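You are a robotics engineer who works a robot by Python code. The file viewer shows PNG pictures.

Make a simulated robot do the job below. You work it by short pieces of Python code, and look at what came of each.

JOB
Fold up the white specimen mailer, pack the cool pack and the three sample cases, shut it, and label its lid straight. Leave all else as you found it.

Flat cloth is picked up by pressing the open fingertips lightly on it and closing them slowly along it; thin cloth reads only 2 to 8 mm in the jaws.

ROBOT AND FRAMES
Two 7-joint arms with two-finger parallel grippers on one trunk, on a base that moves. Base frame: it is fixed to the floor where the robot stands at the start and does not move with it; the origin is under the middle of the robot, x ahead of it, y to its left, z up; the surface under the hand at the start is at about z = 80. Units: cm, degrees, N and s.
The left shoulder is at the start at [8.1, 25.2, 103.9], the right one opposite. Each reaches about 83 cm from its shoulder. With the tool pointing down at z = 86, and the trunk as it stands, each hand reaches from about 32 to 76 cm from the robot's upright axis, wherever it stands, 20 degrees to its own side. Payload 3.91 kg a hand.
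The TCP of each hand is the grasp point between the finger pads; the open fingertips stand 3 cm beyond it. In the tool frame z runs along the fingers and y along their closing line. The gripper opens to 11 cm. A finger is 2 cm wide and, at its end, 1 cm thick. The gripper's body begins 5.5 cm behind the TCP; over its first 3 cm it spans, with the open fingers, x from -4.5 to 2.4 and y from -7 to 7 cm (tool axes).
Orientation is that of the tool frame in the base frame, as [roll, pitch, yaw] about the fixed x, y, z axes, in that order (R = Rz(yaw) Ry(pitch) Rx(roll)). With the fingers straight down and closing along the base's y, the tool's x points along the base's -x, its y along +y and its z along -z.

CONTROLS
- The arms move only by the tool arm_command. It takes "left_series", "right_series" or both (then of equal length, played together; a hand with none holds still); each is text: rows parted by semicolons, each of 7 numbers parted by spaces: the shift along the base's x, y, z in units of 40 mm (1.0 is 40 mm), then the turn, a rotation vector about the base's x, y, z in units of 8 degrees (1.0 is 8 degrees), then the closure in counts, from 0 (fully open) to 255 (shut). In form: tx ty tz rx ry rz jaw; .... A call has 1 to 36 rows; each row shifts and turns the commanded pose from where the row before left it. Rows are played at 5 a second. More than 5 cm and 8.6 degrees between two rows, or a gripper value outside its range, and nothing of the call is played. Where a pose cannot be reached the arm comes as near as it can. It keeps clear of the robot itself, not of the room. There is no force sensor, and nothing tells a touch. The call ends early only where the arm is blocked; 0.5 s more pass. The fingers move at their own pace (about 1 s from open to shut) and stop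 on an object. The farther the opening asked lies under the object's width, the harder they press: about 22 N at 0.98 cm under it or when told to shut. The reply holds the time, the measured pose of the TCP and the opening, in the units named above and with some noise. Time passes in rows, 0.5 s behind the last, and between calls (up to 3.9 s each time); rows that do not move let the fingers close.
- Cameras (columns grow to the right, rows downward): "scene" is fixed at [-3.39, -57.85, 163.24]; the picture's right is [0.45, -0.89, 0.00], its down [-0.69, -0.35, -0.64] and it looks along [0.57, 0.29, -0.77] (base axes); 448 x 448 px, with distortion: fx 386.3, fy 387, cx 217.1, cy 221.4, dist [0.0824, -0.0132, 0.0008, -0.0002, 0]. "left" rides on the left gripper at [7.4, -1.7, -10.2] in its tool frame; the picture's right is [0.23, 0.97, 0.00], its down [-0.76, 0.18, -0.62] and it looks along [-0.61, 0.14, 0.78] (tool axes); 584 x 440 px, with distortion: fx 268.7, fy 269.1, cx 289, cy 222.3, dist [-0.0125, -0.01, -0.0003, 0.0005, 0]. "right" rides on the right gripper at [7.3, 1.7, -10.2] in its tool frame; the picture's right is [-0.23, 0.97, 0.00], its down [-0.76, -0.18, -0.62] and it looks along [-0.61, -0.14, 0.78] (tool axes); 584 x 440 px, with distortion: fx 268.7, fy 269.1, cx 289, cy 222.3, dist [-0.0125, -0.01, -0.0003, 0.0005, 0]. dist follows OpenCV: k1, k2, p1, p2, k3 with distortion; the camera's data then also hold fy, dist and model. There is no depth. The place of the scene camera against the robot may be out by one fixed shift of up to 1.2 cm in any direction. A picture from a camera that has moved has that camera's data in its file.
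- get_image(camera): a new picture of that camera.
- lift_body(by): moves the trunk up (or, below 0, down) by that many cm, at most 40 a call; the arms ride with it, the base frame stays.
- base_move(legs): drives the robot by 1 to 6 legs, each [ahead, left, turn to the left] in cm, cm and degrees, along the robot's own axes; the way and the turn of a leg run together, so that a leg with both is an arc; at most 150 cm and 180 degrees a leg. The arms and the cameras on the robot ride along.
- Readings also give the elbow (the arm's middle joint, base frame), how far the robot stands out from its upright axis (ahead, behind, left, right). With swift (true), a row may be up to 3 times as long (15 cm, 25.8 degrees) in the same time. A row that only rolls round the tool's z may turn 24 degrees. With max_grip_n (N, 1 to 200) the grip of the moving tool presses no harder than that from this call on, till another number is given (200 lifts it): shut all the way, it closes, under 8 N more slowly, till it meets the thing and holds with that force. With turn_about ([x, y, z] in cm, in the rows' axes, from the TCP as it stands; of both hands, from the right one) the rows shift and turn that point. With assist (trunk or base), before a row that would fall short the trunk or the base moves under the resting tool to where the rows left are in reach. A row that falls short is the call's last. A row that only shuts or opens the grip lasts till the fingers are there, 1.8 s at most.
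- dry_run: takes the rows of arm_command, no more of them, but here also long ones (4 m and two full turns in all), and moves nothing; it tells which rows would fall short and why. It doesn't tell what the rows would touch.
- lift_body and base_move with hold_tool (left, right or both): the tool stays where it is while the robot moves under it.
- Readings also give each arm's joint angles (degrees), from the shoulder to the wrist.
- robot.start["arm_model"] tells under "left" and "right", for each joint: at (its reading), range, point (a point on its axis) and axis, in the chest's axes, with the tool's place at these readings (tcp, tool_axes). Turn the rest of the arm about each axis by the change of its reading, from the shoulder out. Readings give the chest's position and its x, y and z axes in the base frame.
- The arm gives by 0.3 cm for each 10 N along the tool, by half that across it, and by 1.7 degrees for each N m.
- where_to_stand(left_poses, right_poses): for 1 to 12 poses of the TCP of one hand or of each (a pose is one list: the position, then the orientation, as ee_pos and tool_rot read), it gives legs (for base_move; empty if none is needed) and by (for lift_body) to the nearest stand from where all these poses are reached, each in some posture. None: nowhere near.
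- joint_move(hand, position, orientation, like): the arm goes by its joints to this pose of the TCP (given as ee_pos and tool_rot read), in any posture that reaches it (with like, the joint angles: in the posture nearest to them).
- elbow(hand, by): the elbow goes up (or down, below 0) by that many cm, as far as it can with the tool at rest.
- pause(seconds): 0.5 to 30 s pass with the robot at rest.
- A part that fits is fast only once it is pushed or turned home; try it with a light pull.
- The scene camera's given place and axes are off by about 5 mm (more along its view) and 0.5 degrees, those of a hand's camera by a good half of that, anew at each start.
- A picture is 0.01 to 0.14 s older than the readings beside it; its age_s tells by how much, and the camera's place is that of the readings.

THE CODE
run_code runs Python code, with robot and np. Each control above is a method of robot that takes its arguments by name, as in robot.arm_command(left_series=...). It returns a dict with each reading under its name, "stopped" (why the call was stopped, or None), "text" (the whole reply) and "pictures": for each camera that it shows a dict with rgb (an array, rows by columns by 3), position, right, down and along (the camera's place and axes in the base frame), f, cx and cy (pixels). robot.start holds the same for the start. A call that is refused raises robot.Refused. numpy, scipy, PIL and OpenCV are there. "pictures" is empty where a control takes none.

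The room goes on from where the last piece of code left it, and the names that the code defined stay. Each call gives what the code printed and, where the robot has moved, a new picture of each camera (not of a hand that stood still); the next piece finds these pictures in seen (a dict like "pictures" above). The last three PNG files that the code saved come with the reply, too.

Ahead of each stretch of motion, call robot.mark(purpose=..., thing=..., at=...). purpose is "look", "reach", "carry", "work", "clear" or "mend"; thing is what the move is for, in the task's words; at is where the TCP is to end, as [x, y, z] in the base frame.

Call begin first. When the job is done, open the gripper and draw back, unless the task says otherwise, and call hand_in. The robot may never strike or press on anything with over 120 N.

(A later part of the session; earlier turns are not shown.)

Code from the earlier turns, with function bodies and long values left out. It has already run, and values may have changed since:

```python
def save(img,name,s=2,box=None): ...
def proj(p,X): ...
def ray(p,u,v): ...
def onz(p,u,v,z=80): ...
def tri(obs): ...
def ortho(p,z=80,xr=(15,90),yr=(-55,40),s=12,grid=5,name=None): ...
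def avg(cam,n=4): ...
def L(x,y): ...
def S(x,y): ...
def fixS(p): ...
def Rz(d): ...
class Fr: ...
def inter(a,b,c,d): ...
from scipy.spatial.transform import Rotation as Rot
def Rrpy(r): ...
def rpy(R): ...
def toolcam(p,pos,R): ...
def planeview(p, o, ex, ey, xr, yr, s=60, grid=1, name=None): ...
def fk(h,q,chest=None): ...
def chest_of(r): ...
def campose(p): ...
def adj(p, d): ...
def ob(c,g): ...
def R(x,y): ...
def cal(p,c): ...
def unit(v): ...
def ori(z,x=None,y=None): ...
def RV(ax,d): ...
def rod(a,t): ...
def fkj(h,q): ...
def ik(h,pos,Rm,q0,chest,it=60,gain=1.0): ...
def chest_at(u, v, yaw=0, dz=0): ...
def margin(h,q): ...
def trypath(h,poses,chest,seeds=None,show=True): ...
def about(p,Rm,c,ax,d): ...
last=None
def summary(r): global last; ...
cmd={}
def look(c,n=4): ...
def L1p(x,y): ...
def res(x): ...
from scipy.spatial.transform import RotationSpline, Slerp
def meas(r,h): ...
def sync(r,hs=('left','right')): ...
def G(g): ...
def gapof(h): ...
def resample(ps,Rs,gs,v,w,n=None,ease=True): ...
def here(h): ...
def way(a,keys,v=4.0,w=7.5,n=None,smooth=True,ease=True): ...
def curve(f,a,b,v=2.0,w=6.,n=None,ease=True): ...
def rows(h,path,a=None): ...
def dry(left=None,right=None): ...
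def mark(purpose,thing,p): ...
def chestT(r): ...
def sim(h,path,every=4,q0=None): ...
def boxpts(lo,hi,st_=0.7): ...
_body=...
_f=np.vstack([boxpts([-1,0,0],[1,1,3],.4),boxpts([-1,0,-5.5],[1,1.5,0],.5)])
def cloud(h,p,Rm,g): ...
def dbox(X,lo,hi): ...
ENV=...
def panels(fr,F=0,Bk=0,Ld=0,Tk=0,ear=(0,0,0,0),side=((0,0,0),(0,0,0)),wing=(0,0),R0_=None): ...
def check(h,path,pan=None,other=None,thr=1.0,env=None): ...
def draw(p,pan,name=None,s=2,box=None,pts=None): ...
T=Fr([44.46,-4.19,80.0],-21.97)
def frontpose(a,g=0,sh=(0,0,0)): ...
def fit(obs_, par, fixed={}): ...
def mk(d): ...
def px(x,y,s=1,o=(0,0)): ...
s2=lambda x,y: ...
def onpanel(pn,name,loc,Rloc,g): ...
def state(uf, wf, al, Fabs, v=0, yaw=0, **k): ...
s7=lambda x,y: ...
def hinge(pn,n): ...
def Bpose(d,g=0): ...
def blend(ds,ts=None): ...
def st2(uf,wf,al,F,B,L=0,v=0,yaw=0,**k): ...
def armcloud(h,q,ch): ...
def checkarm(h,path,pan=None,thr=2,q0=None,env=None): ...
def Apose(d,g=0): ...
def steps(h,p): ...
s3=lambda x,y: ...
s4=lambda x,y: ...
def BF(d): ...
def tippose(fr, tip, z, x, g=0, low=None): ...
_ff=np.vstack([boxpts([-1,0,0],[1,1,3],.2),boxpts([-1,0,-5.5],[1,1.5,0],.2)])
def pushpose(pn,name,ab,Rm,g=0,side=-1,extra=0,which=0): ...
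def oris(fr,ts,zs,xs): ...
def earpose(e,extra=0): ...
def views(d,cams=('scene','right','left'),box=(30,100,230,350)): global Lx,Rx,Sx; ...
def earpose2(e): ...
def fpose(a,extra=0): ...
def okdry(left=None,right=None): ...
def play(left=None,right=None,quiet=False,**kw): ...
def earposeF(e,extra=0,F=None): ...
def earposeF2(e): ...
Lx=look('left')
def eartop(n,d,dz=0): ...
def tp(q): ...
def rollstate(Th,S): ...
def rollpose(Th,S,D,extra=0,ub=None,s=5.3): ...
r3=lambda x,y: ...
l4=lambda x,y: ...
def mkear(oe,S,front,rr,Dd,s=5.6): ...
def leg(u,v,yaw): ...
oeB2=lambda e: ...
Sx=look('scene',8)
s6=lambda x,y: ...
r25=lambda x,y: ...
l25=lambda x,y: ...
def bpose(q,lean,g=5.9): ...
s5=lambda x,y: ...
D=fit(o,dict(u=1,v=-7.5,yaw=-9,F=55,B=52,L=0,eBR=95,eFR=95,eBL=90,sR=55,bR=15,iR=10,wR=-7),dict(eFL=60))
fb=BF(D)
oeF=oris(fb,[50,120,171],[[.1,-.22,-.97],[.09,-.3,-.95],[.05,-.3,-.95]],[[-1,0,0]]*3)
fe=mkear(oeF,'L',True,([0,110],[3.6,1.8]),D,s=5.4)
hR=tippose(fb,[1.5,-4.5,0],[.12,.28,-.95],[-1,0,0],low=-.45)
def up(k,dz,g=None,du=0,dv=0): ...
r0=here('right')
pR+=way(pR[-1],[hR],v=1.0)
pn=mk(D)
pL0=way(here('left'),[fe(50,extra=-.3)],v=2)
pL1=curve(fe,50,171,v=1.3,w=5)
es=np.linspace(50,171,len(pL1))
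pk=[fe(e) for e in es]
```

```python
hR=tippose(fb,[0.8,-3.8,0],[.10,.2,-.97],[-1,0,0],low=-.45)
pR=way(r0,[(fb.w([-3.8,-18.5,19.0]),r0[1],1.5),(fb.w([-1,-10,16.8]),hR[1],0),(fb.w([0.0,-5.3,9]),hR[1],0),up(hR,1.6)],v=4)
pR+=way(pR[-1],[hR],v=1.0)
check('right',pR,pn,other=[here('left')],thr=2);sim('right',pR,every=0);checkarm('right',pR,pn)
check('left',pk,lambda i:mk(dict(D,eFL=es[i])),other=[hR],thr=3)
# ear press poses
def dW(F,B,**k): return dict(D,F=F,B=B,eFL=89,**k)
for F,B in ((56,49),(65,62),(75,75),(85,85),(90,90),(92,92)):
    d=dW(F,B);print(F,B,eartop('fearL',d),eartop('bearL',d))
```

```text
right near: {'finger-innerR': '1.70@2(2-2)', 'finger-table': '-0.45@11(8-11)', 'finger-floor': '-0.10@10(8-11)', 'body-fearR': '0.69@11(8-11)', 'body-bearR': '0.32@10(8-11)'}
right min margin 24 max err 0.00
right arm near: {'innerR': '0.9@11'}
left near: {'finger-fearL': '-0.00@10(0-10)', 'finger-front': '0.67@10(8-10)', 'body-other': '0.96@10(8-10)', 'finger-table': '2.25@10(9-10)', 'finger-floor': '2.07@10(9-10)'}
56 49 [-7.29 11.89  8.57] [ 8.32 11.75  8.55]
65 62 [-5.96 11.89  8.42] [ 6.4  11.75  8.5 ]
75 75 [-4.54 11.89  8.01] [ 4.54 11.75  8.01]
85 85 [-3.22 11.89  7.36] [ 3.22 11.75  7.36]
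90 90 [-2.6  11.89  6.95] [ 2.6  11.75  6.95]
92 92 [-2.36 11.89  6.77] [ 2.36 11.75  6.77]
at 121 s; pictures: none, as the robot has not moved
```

```python
from scipy.spatial import cKDTree
def clear(h,k,pns,others=(),skip=('floor',)):
    cl=cloud(h,*k);X=np.vstack([cl['body'],cl['cam'],cl['wrist']]);out={}
    for pn_ in pns:
        for n,(Rm,o,lo,hi) in pn_.items():
            if n in skip: continue
            out[n]=min(out.get(n,9),dbox((X-o)@Rm,lo,hi).min())
    for i,t in enumerate(others): out['o%d'%i]=t.query(X)[0].min()-1
    return out
RmP=fb.R@ori([0,-.17,-.985],x=[0,-1,0])
def press(F,B,dz=0,sh=0):
    d=dW(F,B);a=eartop('fearL',d);b=eartop('bearL',d)
    g=min(10.6,b[0]-a[0]-1.0);c=(a+b)/2+[sh,0,dz]
    return (fb.w(c)-3*RmP[:,2],RmP,g)
oth=[cKDTree(np.vstack(list(cloud('left',*k).values()))) for k in (fe(150),fe(171),press(60,60),press(90,90))]
pns=[mk(dW(56,49)),mk(dW(70,70)),mk(dW(90,90))]
res=[]
for u in (-1,0.5,2,3):
  for v in (-2,-3,-4,-5):
    for ln in (.05,.15,.25):
      for yw in (-25,0,25):
        k=tippose(fb,[u,v,0],[.1,ln,-1],Rz(yw)@[-1,0,0],low=-.45)
        c=clear('right',k,pns,oth);m=min(c,key=c.get);res.append((round(c[m],2),m,u,v,ln,yw))
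res.sort(reverse=True);print(*res[:12],sep='\n')
```

```text
(np.float64(0.79), 'o1', 2, -2, 0.15, 0)
(np.float64(0.75), 'o1', 2, -3, 0.05, 0)
(np.float64(0.65), 'bearR', 0.5, -4, 0.05, 25)
(np.float64(0.62), 'front', -1, -5, 0.05, 25)
(np.float64(0.59), 'o1', -1, -4, 0.05, 25)
(np.float64(0.58), 'o1', 0.5, -3, 0.05, 25)
(np.float64(0.46), 'bearR', 2, -3, 0.15, 0)
(np.float64(0.43), 'o1', 0.5, -3, 0.05, 0)
(np.float64(0.43), 'lid', 3, -3, 0.05, 0)
(np.float64(0.43), 'lid', 3, -4, 0.05, 0)
(np.float64(0.42), 'bearR', 2, -2, 0.25, 0)
(np.float64(0.42), 'bearR', 2, -4, 0.05, 0)
at 121 s; pictures: none, as the robot has not moved
```

```python
oeF=oris(fb,[50,120,171],[[.1,-.25,-.96],[.09,-.36,-.93],[.06,-.43,-.9]],[[-1,0,0]]*3)
fe=mkear(oeF,'L',True,([0,110],[3.6,1.8]),D,s=5.4)
hR=tippose(fb,[1.5,-2.5,0],[.10,.12,-1],[-1,0,0],low=-.45)
pR=way(r0,[(fb.w([-3.8,-18.5,19.0]),r0[1],1.5),(fb.w([-0.8,-9,16.8]),hR[1],0),(fb.w([0.7,-3.6,9]),hR[1],0),up(hR,1.6)],v=4)
pR+=way(pR[-1],[hR],v=1.0)
check('right',pR,pn,other=[here('left')],thr=2);sim('right',pR,every=0);checkarm('right',pR,pn)
pk=[fe(e) for e in es]
check('left',pk,lambda i:mk(dict(D,eFL=es[i])),other=[hR],thr=3)
pL0=way(here('left'),[fe(50,extra=-.3)],v=2);pL1=curve(fe,50,171,v=1.3,w=5)
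sim('left',pL0+pL1);checkarm('left',pL0+pL1,pn)
check('left',pL0,pn,thr=1.5)
print(clear('right',hR,pns,[cKDTree(np.vstack(list(cloud('left',*k).values()))) for k in (fe(150),fe(171),press(60,60),press(90,90))]))
dry(left=[here('left')]*(len(pR)-len(pL0))+pL0+pL1,right=pR)
```

```text
right near: {'finger-innerR': '1.60@2(2-2)', 'finger-table': '-0.45@12(9-12)', 'finger-floor': '-0.09@11(9-12)', 'body-bearR': '1.42@12(9-12)'}
right min margin 17 max err 0.00
right arm near: {'innerR': '1.8@12'}
left near: {'finger-fearL': '-0.00@3(0-10)', 'finger-front': '0.68@10(8-10)', 'body-other': '1.32@10(8-10)', 'finger-table': '2.16@10(9-10)', 'finger-floor': '1.98@10(9-10)'}
   0 [  82.   63.  -41.  127.  -92.   92. -123.] e0.0 elbow [-17.  41.  14.]
   4 [  87.   65.  -44.  124.  -94.   92. -116.] e0.0 elbow [-17.  42.  16.]
   8 [  93.   59.  -49.  119.  -94.   90. -114.] e0.0 elbow [-14.  39.  16.]
   12 [  93.   56.  -53.  120.  -95.   84. -109.] e0.0 elbow [-14.  37.  15.]
   14 [  92.   56.  -54.  123.  -95.   81. -108.] e0.0 elbow [-14.  37.  14.]
left min margin 17 max err 0.00
left arm near: {}
left near: {'finger-fearL': '0.32@0(0-3)'}
{'front': np.float64(2.7687404044168438), 'back': np.float64(2.368148877804514), 'lid': np.float64(1.917139296742426), 'tuck': np.float64(2.1835328447691573), 'fearL': np.float64(8.446039114702979), 'bearL': np.float64(8.209530836540756), 'wingL': np.float64(8.033701644380228), 'outerL': 9, 'bridgeL': 9, 'innerL': 9, 'fearR': np.float64(1.3144315245333003), 'bearR': np.float64(1.2559023681161638), 'wingR': np.float64(2.5954583810071146), 'outerR': np.float64(5.588008203655262), 'bridgeR': np.float64(6.347798682919752), 'innerR': np.float64(6.059805655869752), 'o0': np.float64(2.2407710992650927), 'o1': np.float64(1.3222122583068354), 'o2':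 np.float64(1.7660757920537407), 'o3': np.float64(1.924402083068907)}
24 rows: every row is in reach
at 121 s; pictures: scene
```

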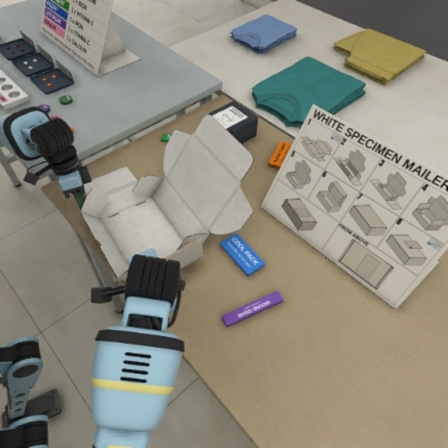

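```python
sync(last,['right'])
r0=here('right')
pR=way(r0,[(fb.w([-3.8,-18.5,19.0]),r0[1],1.5),(fb.w([-0.8,-9,16.8]),hR[1],0),(fb.w([0.7,-3.6,9]),hR[1],0),up(hR,1.6)],v=4)
pR+=way(pR[-1],[hR],v=1.0)
mark('reach','mailer floor (hold it down)',hR[0])
r=play(left=[here('left')]*(len(pR)-len(pL0))+pL0,right=pR)
views(D)
```

```text
left T-pos [-3.94 10.56  6.87] z[ 0.07 -0.26 -0.96] x[-0.99  0.11 -0.1 ] gap 0.00 q[  82.   64.  -38.  125.  -95.   94. -116.] | err [ 0.03 -0.2   0.19] 0.1deg
right T-pos [  1.71 -11.     3.4 ] z[ 0.12  0.1  -0.99] x[-0.98  0.15 -0.11] gap 0.01 q[122.  -5. -91.  62.  88. -80.  57.] | err [-0.06  0.05  0.67] 0.6deg
t 124.5 stopped None robot [-56.14  -2.5 ] -19.03 chest z 104.69
TEXT ["left joints allow a turn about the tool's z of: [50.0, -290.0]", "right joints allow a turn about the tool's z of: [110.0, -220.0]"]
at 125 s; pictures: scene, right, left, a.png, b.png, c.png
```

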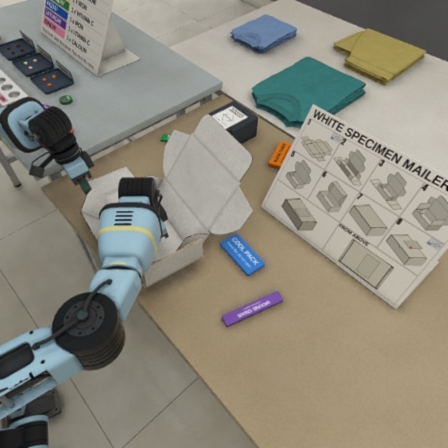

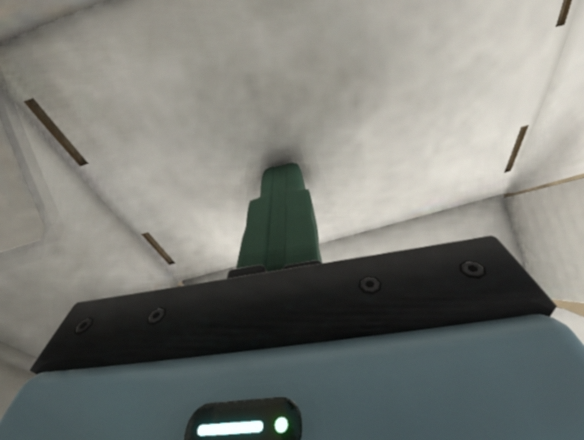

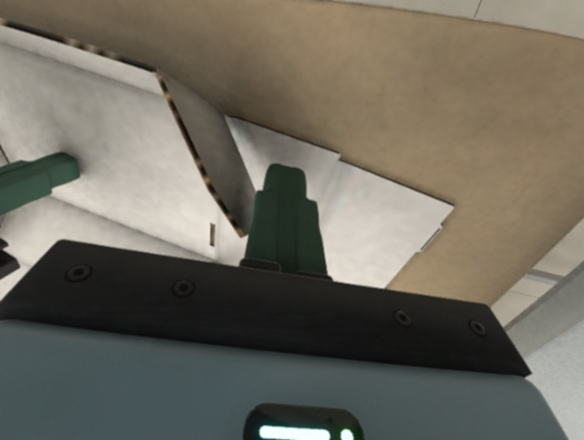

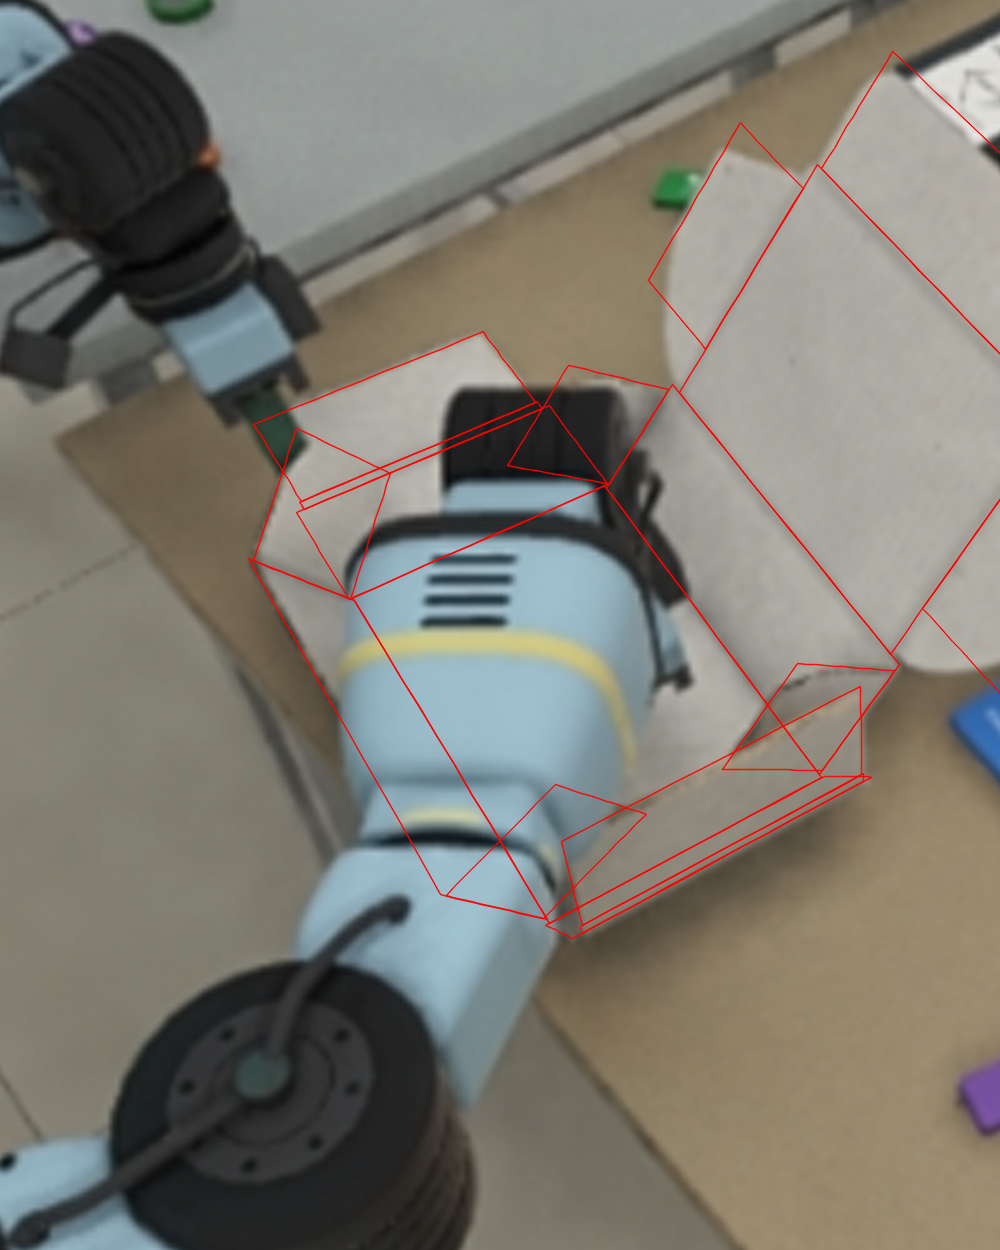

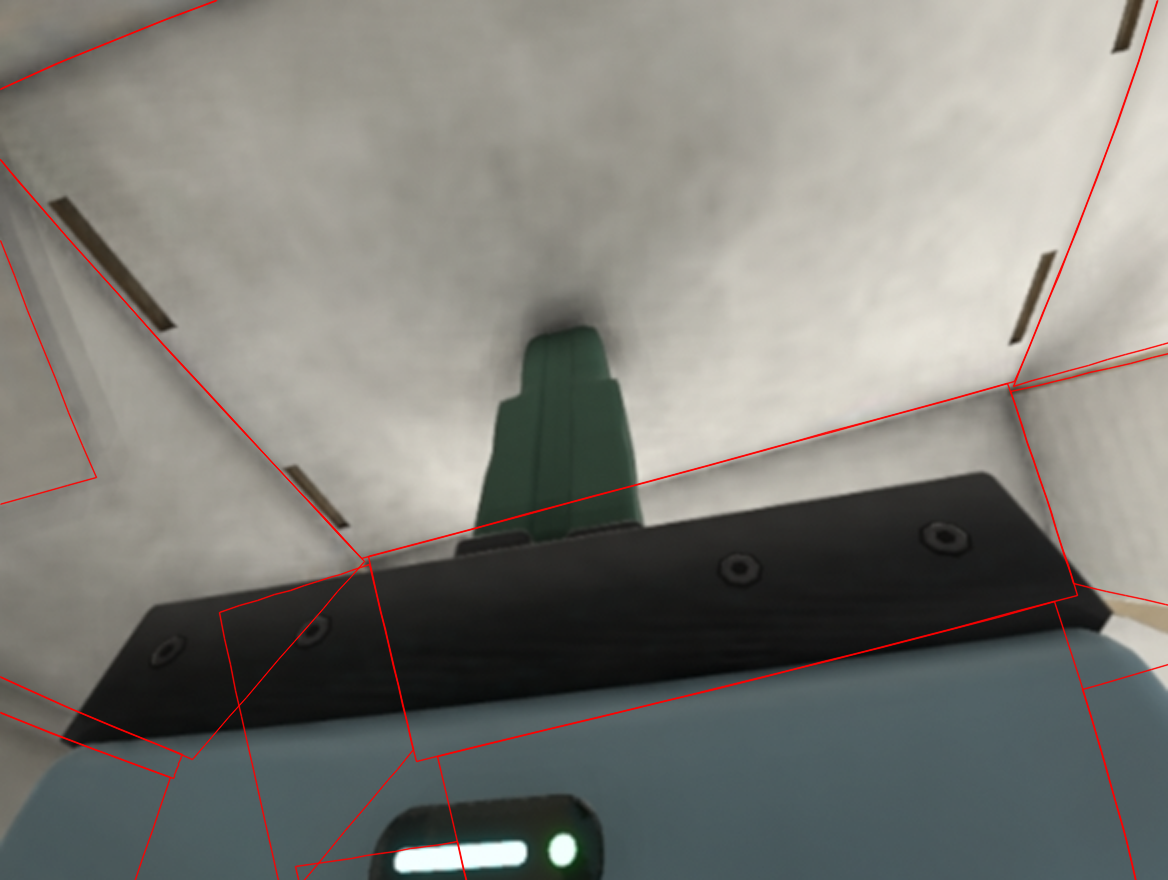

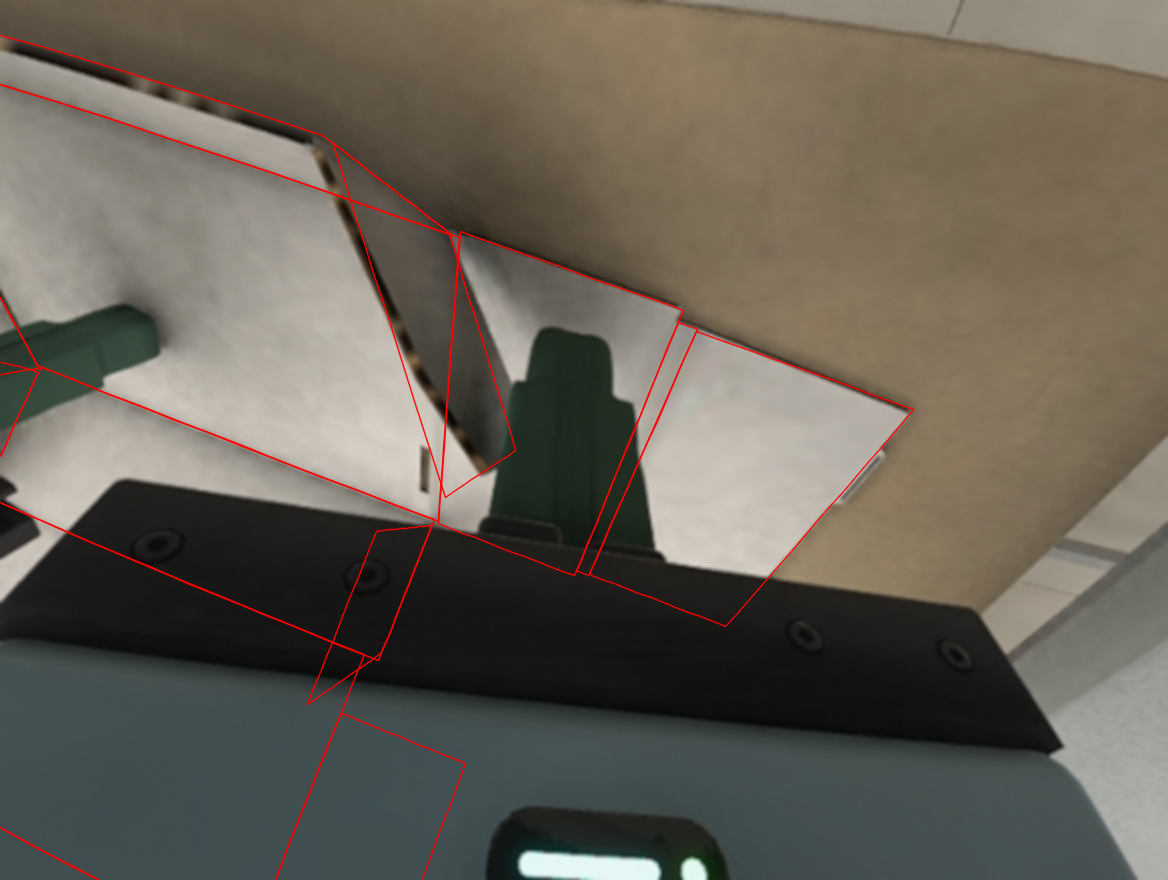

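```python
def Rpress(tl,ln=.17): return fb.R@ori([np.tan(np.radians(tl)),-ln,-1],x=[0,-1,0])
pre=(fb.w([0.25,11.8,10.6])-3*Rpress(0)[:,2],Rpress(0),11.0)
pL1=curve(fe,52,172,v=1.3,w=5)
pL2=curve(fe,172,78,v=1.8,w=6)
k=pL2[-1]
Rmid=Slerp([0,1],Rot.from_matrix([k[1],pre[1]]))(.25).as_matrix()
pL3=way(k,[(k[0]+fb.R@[0.3,1.2,6.3],Rmid,0),(pre[0]+[0,0,.6],Slerp([0,1],Rot.from_matrix([k[1],pre[1]]))(.7).as_matrix(),6),pre],v=3,w=8)
pn2=mk(dict(D,eFL=89))
check('left',pL3,pn2,other=[hR],thr=1.5);sim('left',pL1+pL2+pL3);checkarm('left',pL1+pL2+pL3,pn2)
print(len(pL1),len(pL2),len(pL3))
dry(left=pL1+[pL1[-1]]*2+pL2+pL3)
```

```text
left near: {'finger-fearL': '0.53@12(0-12)', 'finger-bearL': '0.40@12(10-12)'}
   0 [  84.   63.  -40.  123.  -95.   95. -116.] e0.0 elbow [-17.  41.  15.]
   4 [  91.   57.  -46.  118.  -95.   92. -114.] e0.0 elbow [-14.  38.  15.]
   8 [  91.   55.  -51.  120.  -95.   85. -110.] e0.0 elbow [-14.  37.  14.]
   12 [  94.   56.  -53.  120.  -94.   85. -110.] e0.0 elbow [-14.  37.  15.]
   16 [  98.   63.  -55.  120.  -92.   88. -115.] e0.0 elbow [-15.  40.  18.]
   20 [109.  62. -56. 117. -85.  97. -88.] e0.0 elbow [-14.  40.  21.]
   24 [118.  52. -66. 104. -87.  98. -60.] e0.0 elbow [-11.  35.  22.]
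   28 [122.  51. -73. 101. -83.  97. -31.] e0.0 elbow [-10.  34.  24.]
   29 [123.  51. -74. 101. -83.  97. -28.] e0.0 elbow [-10.  34.  24.]
left min margin 17 max err 0.00
left arm near: {}
11 6 13
32 rows: every row is in reach
at 125 s; pictures: scene
```

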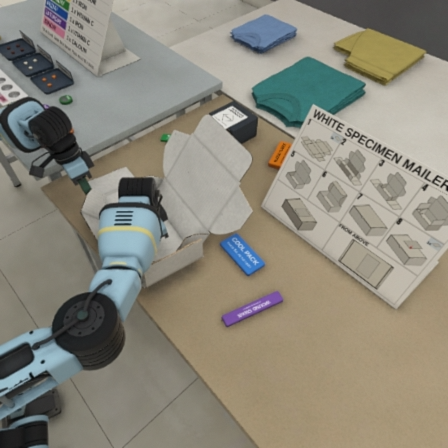

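```python
mark('work','left front ear of the mailer',pL1[-1][0])
r=play(left=pL1)
views(dict(D,eFL=172),cams=('left','right'))
```

```text
STOPPED stopped in row 11 (left hand): the arm was blocked; the commanded pose is now the measured one
time: 127.6
left_ee_pos: [40.54, -1.65, 86.47]
left_tool_rot: [-155.4, 4.3, 152.2]
left_finger_gap: 0.0
left_joint angles: [84.3, 50.8, -41.6, 122.0, -99.1, 90.5, -109.0]
left_elbow: [44.46, 34.25, 91.01]
right_ee_pos: [41.72, -15.02, 83.49]
right_tool_rot: [172.8, 6.2, 149.5]
right_finger_gap: 0.01
right_joint angles: [122.2, -4.9, -90.7, 62.8, 87.6, -79.5, 57.1]
right_elbow: [10.09, -27.34, 102.83]
left joints allow a turn about the tool's z of: [60.0, -280.0]
trunk travel left (down, up): [-29.8, 21.7]
robot x, y, heading: [-8.57, 14.49, -41.0]
stands out: [61.1, 31.7, 57.5, 31.3]
chest position: [-3.66, 10.02, 104.68]
chest axes: [[0.6299, -0.5438, -0.5545], [0.6543, 0.7562, 0.0016], [0.4185, -0.3638, 0.8322]]
stopped in row 11 (left hand): the arm was blocked; the commanded pose is now the measured one
left T-pos [-4.59  0.89  6.47] z[ 0.03 -0.42 -0.91] x[-0.99  0.1  -0.07] gap 0.00 q[  84.   51.  -42.  122.  -99.   90. -109.] | err [0.63 0.15 1.17] 1.6deg
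right T-pos [  1.51 -11.07   3.49] z[ 0.12  0.11 -0.99] x[-0.98  0.15 -0.11] gap 0.01 q[122.  -5. -91.  63.  88. -80.  57.] | err [-0.26 -0.02  0.76] 0.7deg
t 127.6 stopped stopped in row 11 (left hand): the arm was blocked; the commanded pose is now the measured one robot [-56.17  -2.52] -19.03 chest z 104.68
Traceback (most recent call last):
  File "code89", line 3, in <module>
    r=play(left=pL1)
  File "code56", line 13, in play
    r=_play(left,right,quiet,**kw)
  File "code15", line 48, in play
    print('STOPPED',r['stopped']);print(r['text']);summary(r);sync(r,ps.keys());raise RuntimeError('stopped')
                                                                                ^^^^^^^^^^^^^^^^^^^^^^^^^^^^^
RuntimeError: stopped
at 128 s; pictures: scene, left
```

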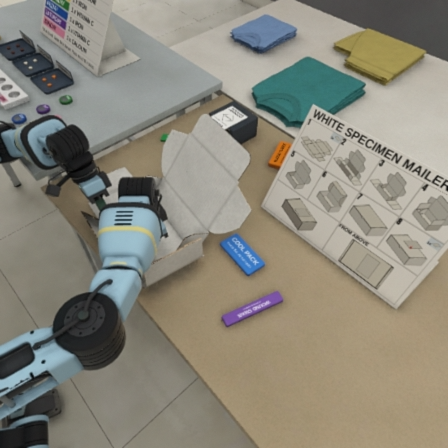

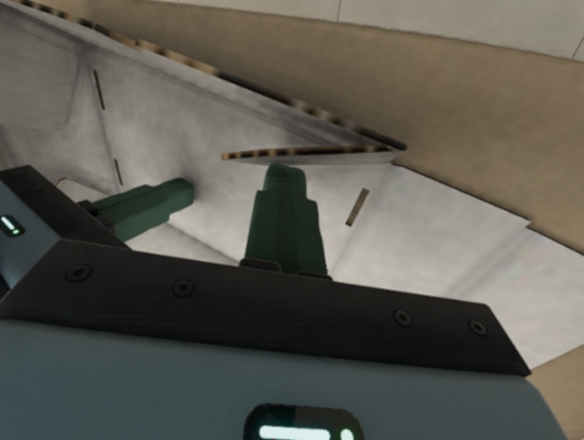

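```python
views(dict(D,eFL=157))
check('left',[here('left')],mk(dict(D,eFL=157)),other=[(*meas(last,'right'),0)],thr=3)
print(fb.l(cmd['left'][0]+3*cmd['left'][1][:,2]))
for k in pL1[-4:]: print(fb.l(k[0]+3*k[1][:,2]))
```

```text
left near: {'finger-front': '1.80@0(0-0)', 'finger-fearL': '-0.08@0(0-0)', 'body-other': '1.52@0(0-0)'}
[-6.44  6.88  3.75]
[-4.99  8.4   4.03]
[-5.74  7.51  3.53]
[-6.63  6.86  2.92]
[-7.11  6.6   2.6 ]
at 128 s; pictures: a.png, b.png, c.png
```

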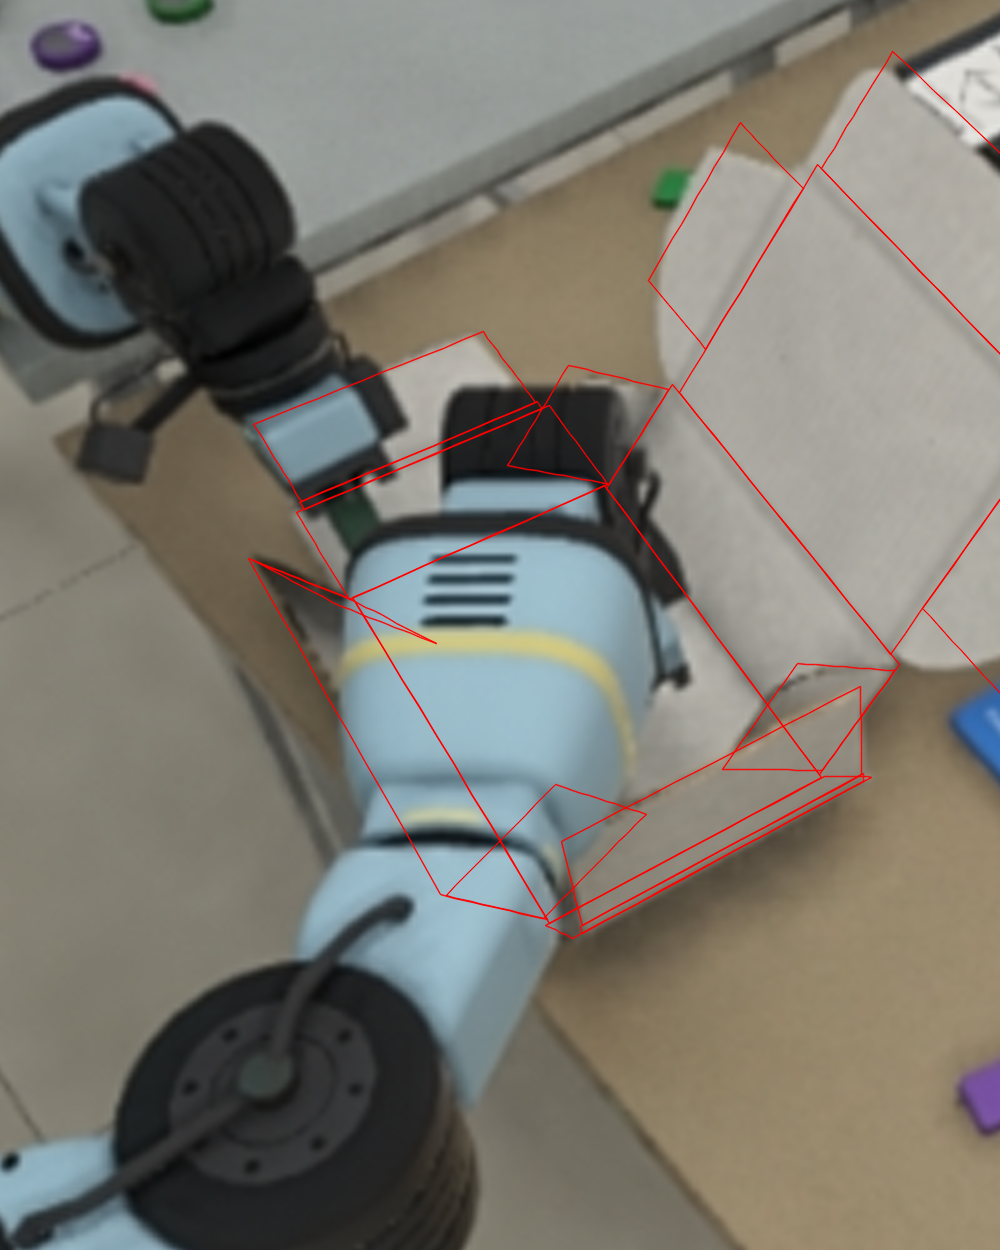

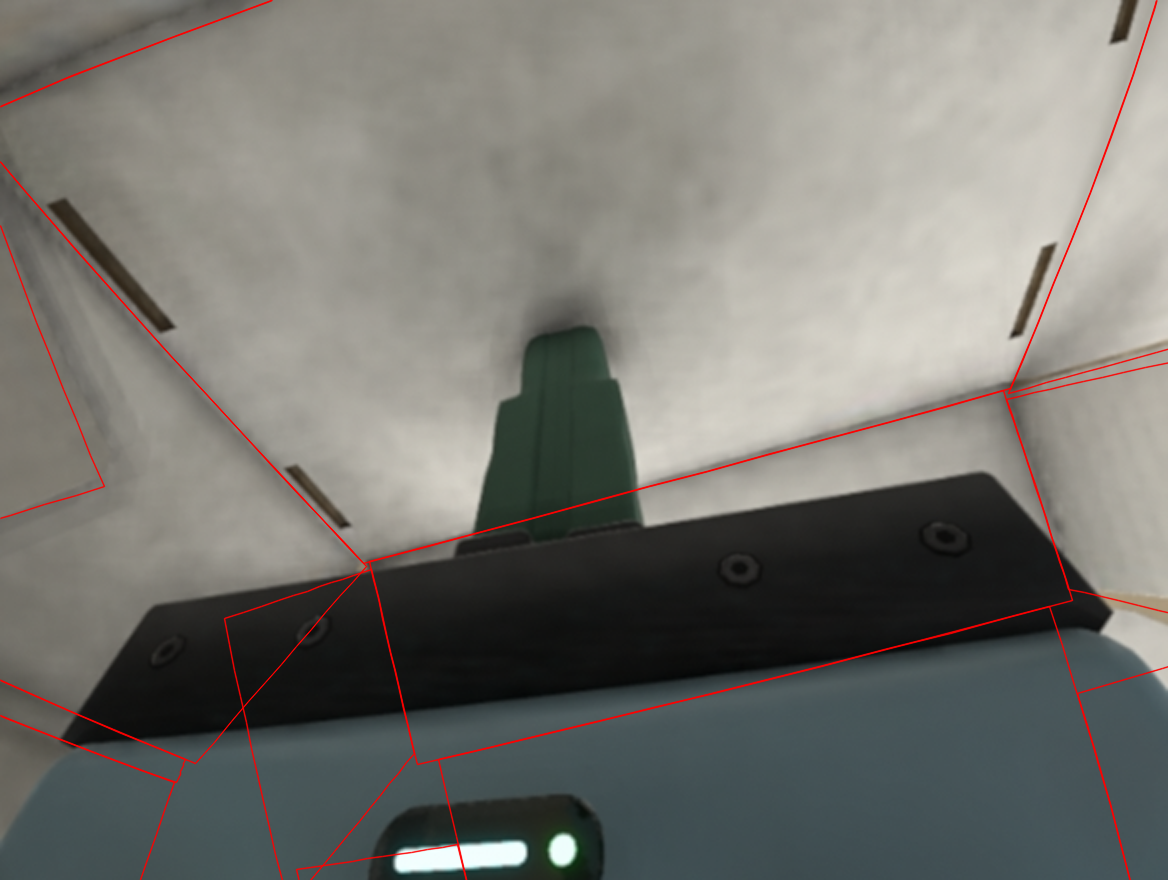

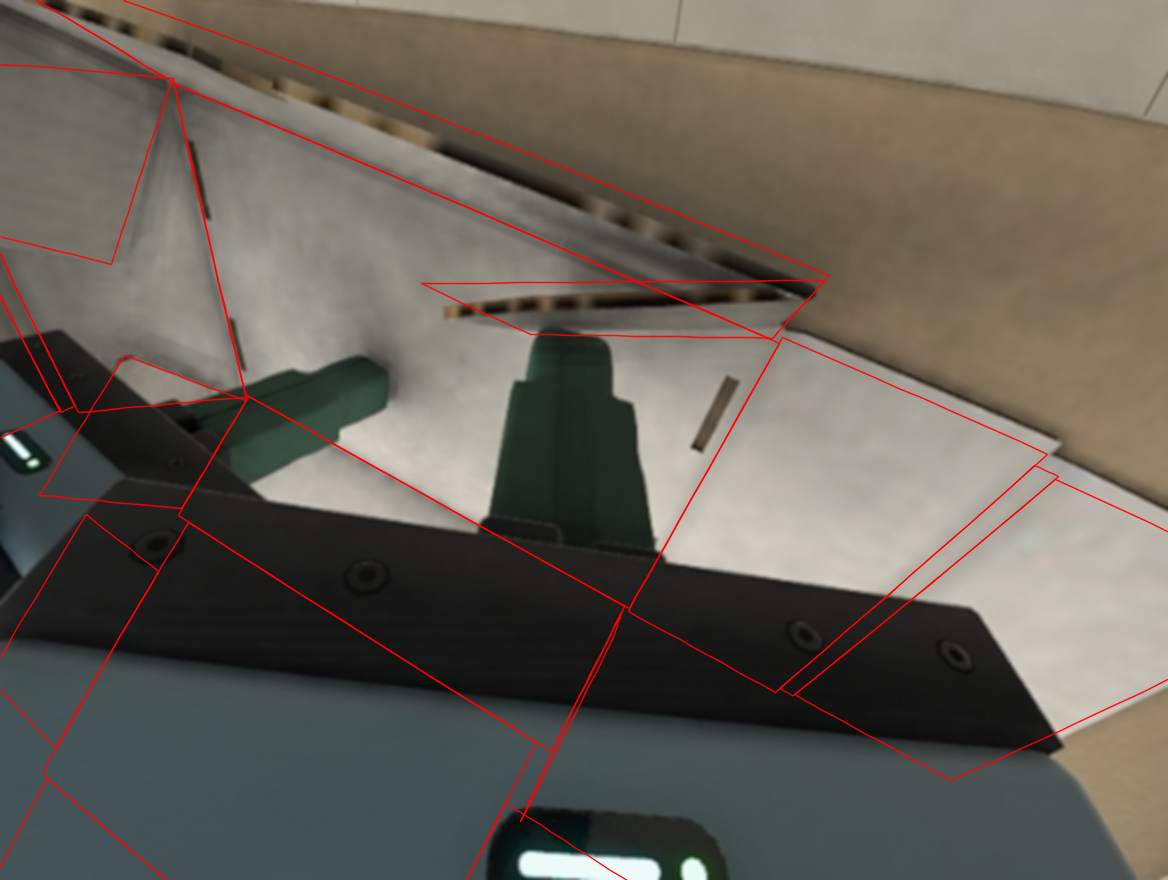

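```python
q=np.array(last['left_joint angles']);ch=chestT(last)
cl=armcloud('left',q,ch);X=np.array([c[0] for c in cl]);rad=np.array([c[1] for c in cl])
for n,b in ENV.items(): 
    d=dbox(X,*b)-rad;print(n,d.min().round(2),X[d.argmin()],rad[d.argmin()])
save(Sx['rgb'],'a.png',s=6,box=(0,60,170,260))
save(Lx['rgb'],'c.png',s=3,box=(100,40,584,300))
print(T.l(last['left_elbow']))
```

```text
table 8.21 [-14.39  35.6   11.06] 6.0
grey 2.09 [-14.39  35.6   11.06] 6.0
cool 38.67 [-5.97 12.43 21.78] 5.2
swab 49.19 [-5.97 12.43 21.78] 5.2
greyitems 6.25 [-10.51  31.82  12.44] 4.2
[-14.38  35.65  11.01]
at 128 s; pictures: a.png, c.png
```

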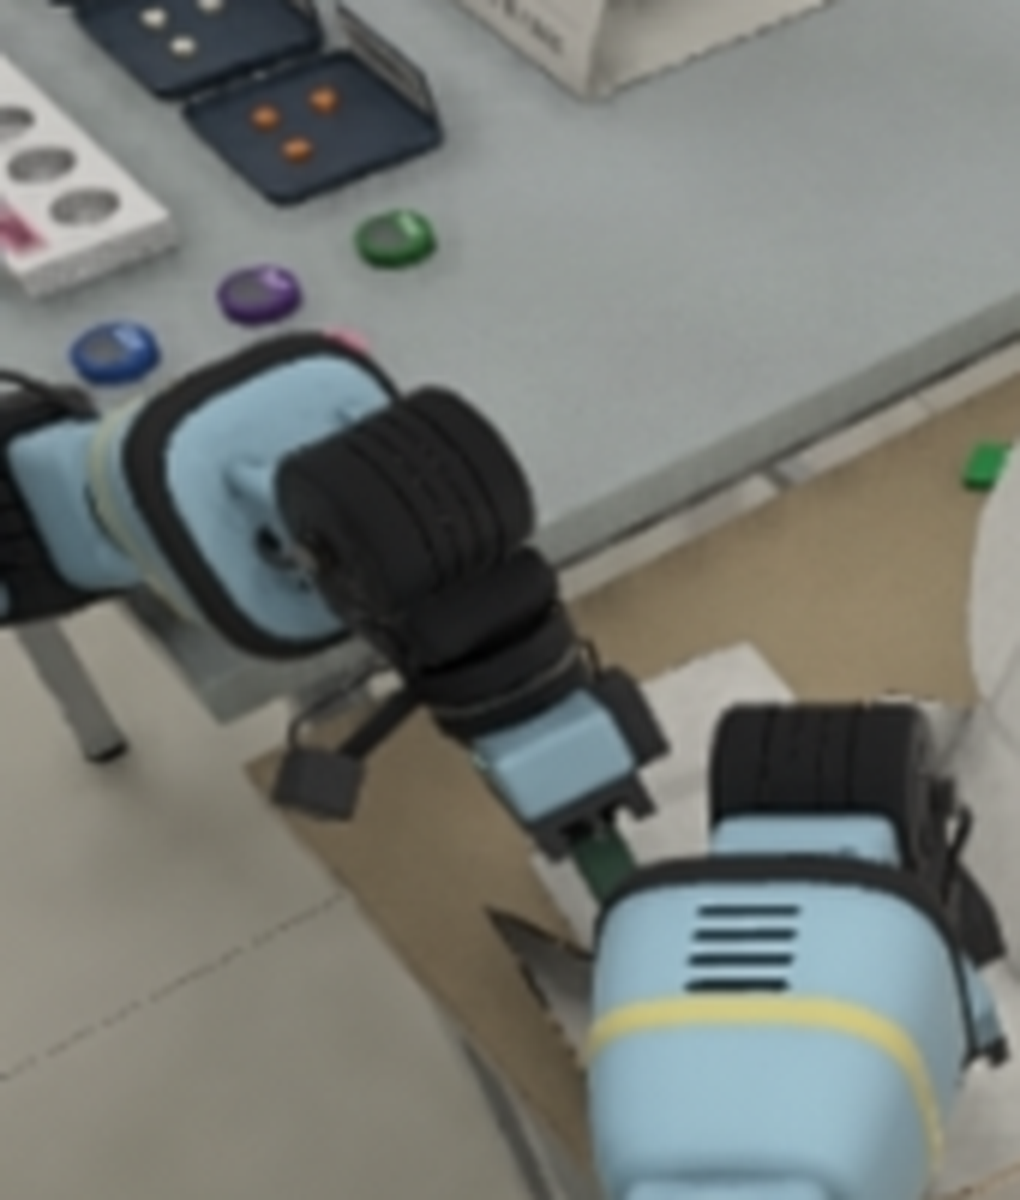

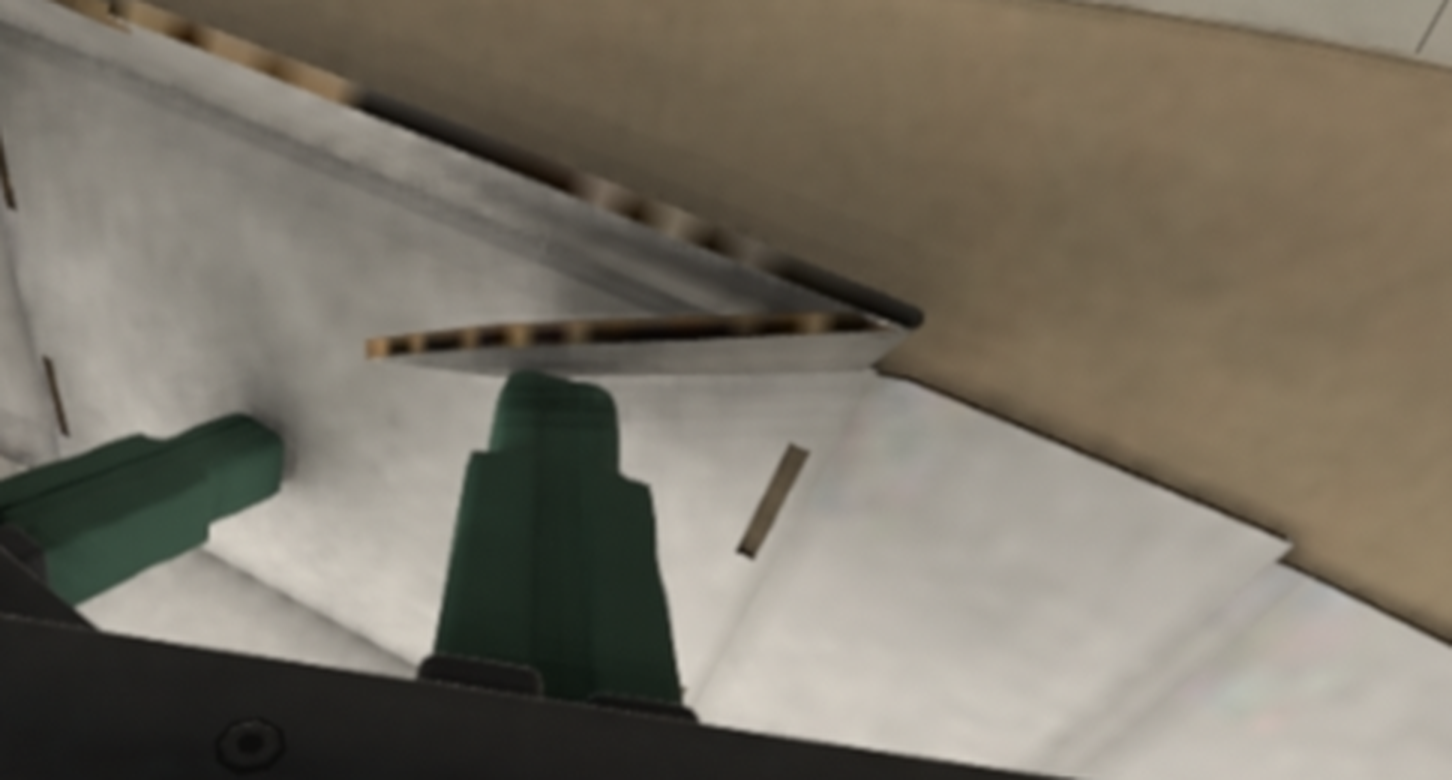

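```python
c3=lambda x,y:px(x,y,3,(100,40))
s2_=lambda x,y:px(x,y,2)
ob=[(Lx,c3(920,318),'front',(-7.45,11.8)),(Lx,c3(1293,542),'outerL',(-7.8,7.55)),(Lx,c3(800,447),'floor',(-5.6,11.42,.1)),(Lx,c3(746,553),'floor',(-2.5,11.42,.1)),
(Lx,c3(368,349),'fearL',(-5.7,7.25)),(Lx,s2_(191,141),'floor',(-5.6,-11.42,.1)),(Lx,s2_(207,218),'floor',(-2.5,-11.42,.1)),(Lx,s2_(232,319),'floor',(2.5,-11.42,.1)),(Lx,s2_(244,370),'floor',(5.6,-11.42,.1)),
(Rx,s2_(57,201),'floor',(-5.6,-11.42,.1)),(Rx,s2_(168,329),'floor',(-2.5,-11.42,.1)),(Rx,s2_(290,467),'floor',(2.5,-11.42,.1)),(Rx,s2_(345,526),'floor',(5.6,-11.42,.1)),(Rx,s2_(1117,41),'floor',(-2.5,11.42,.1)),(Rx,s2_(1049,244),'floor',(2.5,11.42,.1)),(Rx,s2_(1016,337),'floor',(5.6,11.42,.1))]
d=fit(ob,dict(u=D['u'],v=D['v'],yaw=D['yaw'],F=58,eFL=155))
```

```text
{'u': 0.61, 'v': -8.07, 'yaw': -7.25, 'F': 61.72, 'eFL': 156.13} res [-0.9 -0.3 -2.3 -1.3 -0.4 -0.6 -0.5 -0.5  0.7 -0.   0.3 -1.6  0.9 -1.5  0.1 -1.6  0.1 -1.6  0.7  0.4  0.  -0.6  0.9 -0.7  0.5 -0.3  2.4  0.6  1.   1.9  0.4
  0.5]
at 128 s; pictures: none, as the robot has not moved
```

```python
D.update(u=d['u'],v=d['v'],yaw=d['yaw'],F=d['F'],eFL=156);fb=BF(D)
mark('mend','left elbow up, away from the grey table',cmd['left'][0])
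r=robot.elbow(hand='left',by=6);summary(r);print(T.l(r['left_elbow']));print(r['text'][-300:])
```

```text
left T-pos [-4.41  0.98  6.29] z[ 0.02 -0.42 -0.91] x[-0.99  0.1  -0.07] gap 0.00 q[ 101.   58.  -62.  122.  -93.   78. -107.] | err [ 0.18  0.09 -0.18] 0.2deg
right T-pos [  1.57 -11.06   3.43] z[ 0.12  0.1  -0.99] x[-0.98  0.15 -0.11] gap 0.01 q[122.  -5. -91.  63.  88. -80.  57.] | err [-0.19 -0.02  0.7 ] 0.6deg
t 128.9 stopped None robot [-56.14  -2.5 ] -19.03 chest z 104.59
[-13.42  37.65  16.94]
.8, 57.1]
right_elbow: [10.52, -27.46, 102.62]
trunk travel left (down, up): [-29.8, 21.7]
robot x, y, heading: [-8.54, 14.49, -41.0]
stands out: [61.2, 31.6, 59.5, 31.2]
chest position: [-3.31, 10.01, 104.59]
chest axes: [[0.6282, -0.5437, -0.5565], [0.6544, 0.7561, 0.0], [0.4208, -0.3642, 0.8308]]
at 129 s; pictures: scene
```

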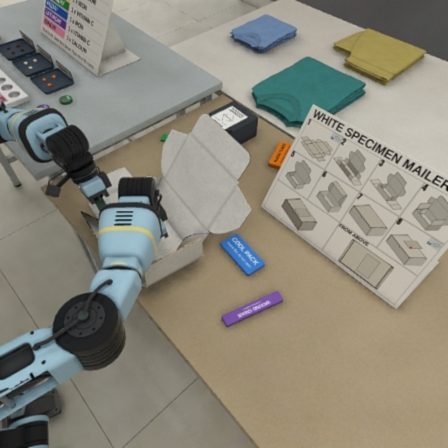

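```python
sync(last,['left'])
oeF=oris(fb,[50,120,171],[[.1,-.25,-.96],[.09,-.36,-.93],[.07,-.42,-.9]],[[-1,0,0]]*3)
fe=mkear(oeF,'L',True,([0,110],[3.6,2.2]),D,s=5.4)
tipof=lambda k:fb.l(k[0]+3*k[1][:,2])
print(tipof(here('left')))
for e,F in((156,62),(164,60),(172,58)): print(tipof(fe(e,F=F)))
pL1=way(here('left'),[fe(164,F=60),fe(172,F=58)],v=.7)
print(len(pL1))
mark('work','left front ear of the mailer',pL1[-1][0])
r=play(left=pL1);print(T.l(r['left_elbow']),r['chest position'])
views(dict(D,eFL=172,F=58),cams=('left',))
```

```text
[-5.89  7.1   3.57]
[-5.77  7.33  3.56]
[-6.56  6.89  3.24]
[-7.23  6.6   2.93]
4
left T-pos [-5.76  0.76  5.63] z[ 0.02 -0.42 -0.91] x[-0.99  0.1  -0.07] gap 0.00 q[  99.   58.  -62.  124.  -94.   77. -105.] | err [ 0.02  0.09 -0.01] 0.4deg
right T-pos [  1.58 -11.07   3.43] z[ 0.12  0.1  -0.99] x[-0.98  0.15 -0.11] gap 0.01 q[122.  -5. -91.  63.  88. -80.  57.] | err [-0.19 -0.02  0.7 ] 0.5deg
t 130.2 stopped None robot [-56.14  -2.5 ] -19.03 chest z 104.6
TEXT ["left joints allow a turn about the tool's z of: [60.0, -280.0]"]
[-13.6   38.04  16.54] [-3.31, 10.01, 104.6]
at 130 s; pictures: scene, left, c.png
```

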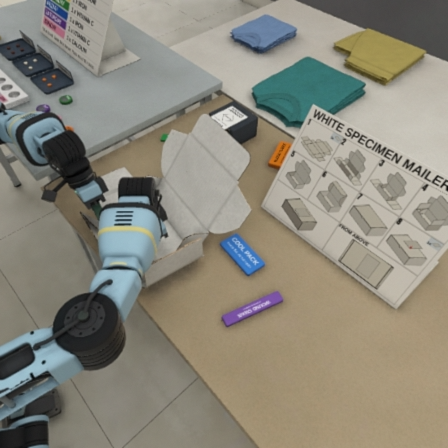

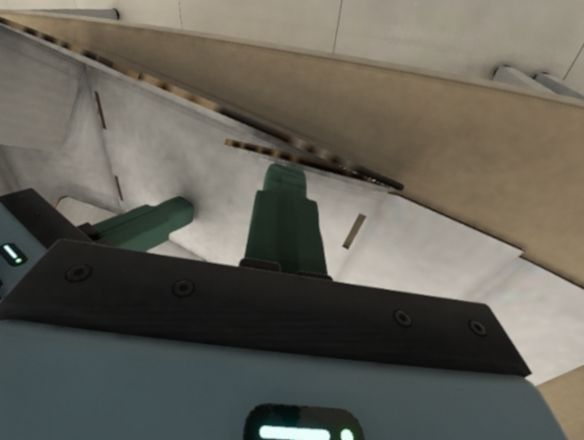

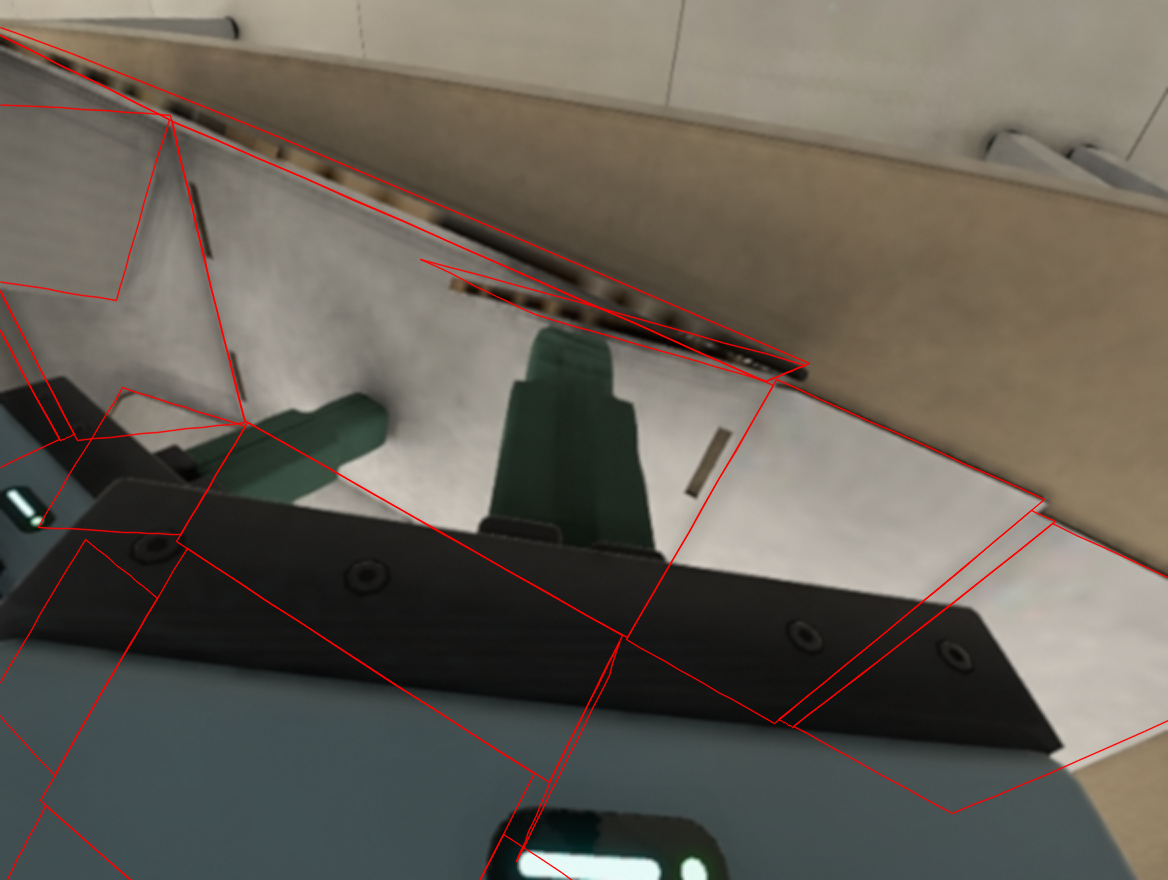

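```python
def armcloud(h,q,ch):
    pos,Rm,pts=fk(h,q,ch);w_=pts[5];ax=unit(pts[4]-w_);out=[]
    for s,rad in((4,5.2),(8,6.6),(11,6.7),(14,6.2),(18,5),(22,4.6),(26,5.5)): out.append((w_+ax*s,rad))
    out.append((pts[3],8.6))
    for t in(.25,.5,.75): out.append((pts[3]+(pts[1]-pts[3])*t,6))
    return out
D['F']=60
fe=mkear(oeF,'L',True,([0,110],[3.6,2.2]),D,s=5.4)
pre=(fb.w([0.3,11.8,10.7])-3*Rpress(0)[:,2],Rpress(0),11.0)
pL2=curve(fe,168,78,v=1.8,w=6)
k=pL2[-1];sl=Slerp([0,1],Rot.from_matrix([k[1],pre[1]]))
pL3=way(k,[(k[0]+fb.R@[0.3,1.2,6.3],sl(.25).as_matrix(),0),(pre[0]+[0,0,.6],sl(.7).as_matrix(),6),pre],v=3,w=8)
pn2=mk(dict(D,eFL=89))
check('left',pL3,pn2,other=[hR],thr=1.5);sim('left',pL2+pL3,every=0);checkarm('left',pL2+pL3,pn2,thr=6)
mark('reach','tops of the left ears (to stand the walls up)',pre[0])
r=play(left=pL2+pL3);print(T.l(r['left_elbow']))
D['eFL']=89
views(D)
```

```text
left near: {'finger-fearL': '0.86@12(0-12)', 'finger-bearL': '0.48@12(10-12)'}
left min margin 19 max err 0.00
left arm near: {'grey': '5.1@0'}
left T-pos [ 2.55  4.27 13.62] z[-0.02 -0.17 -0.99] x[-0.13 -0.98  0.17] gap 10.97 q[116.  50. -64. 102. -87. 102. -26.] | err [ 0.09  0.18 -0.04] 0.1deg
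right T-pos [  1.57 -11.08   3.43] z[ 0.12  0.1  -0.99] x[-0.98  0.15 -0.11] gap 0.01 q[122.  -5. -91.  63.  88. -80.  57.] | err [-0.2  -0.03  0.7 ] 0.5deg
t 134.5 stopped None robot [-56.14  -2.5 ] -19.03 chest z 104.6
TEXT ["left joints allow a turn about the tool's z of: [140.0, -200.0]"]
[-9.95 33.16 21.45]
at 134 s; pictures: scene, left, a.png, b.png, c.png
```

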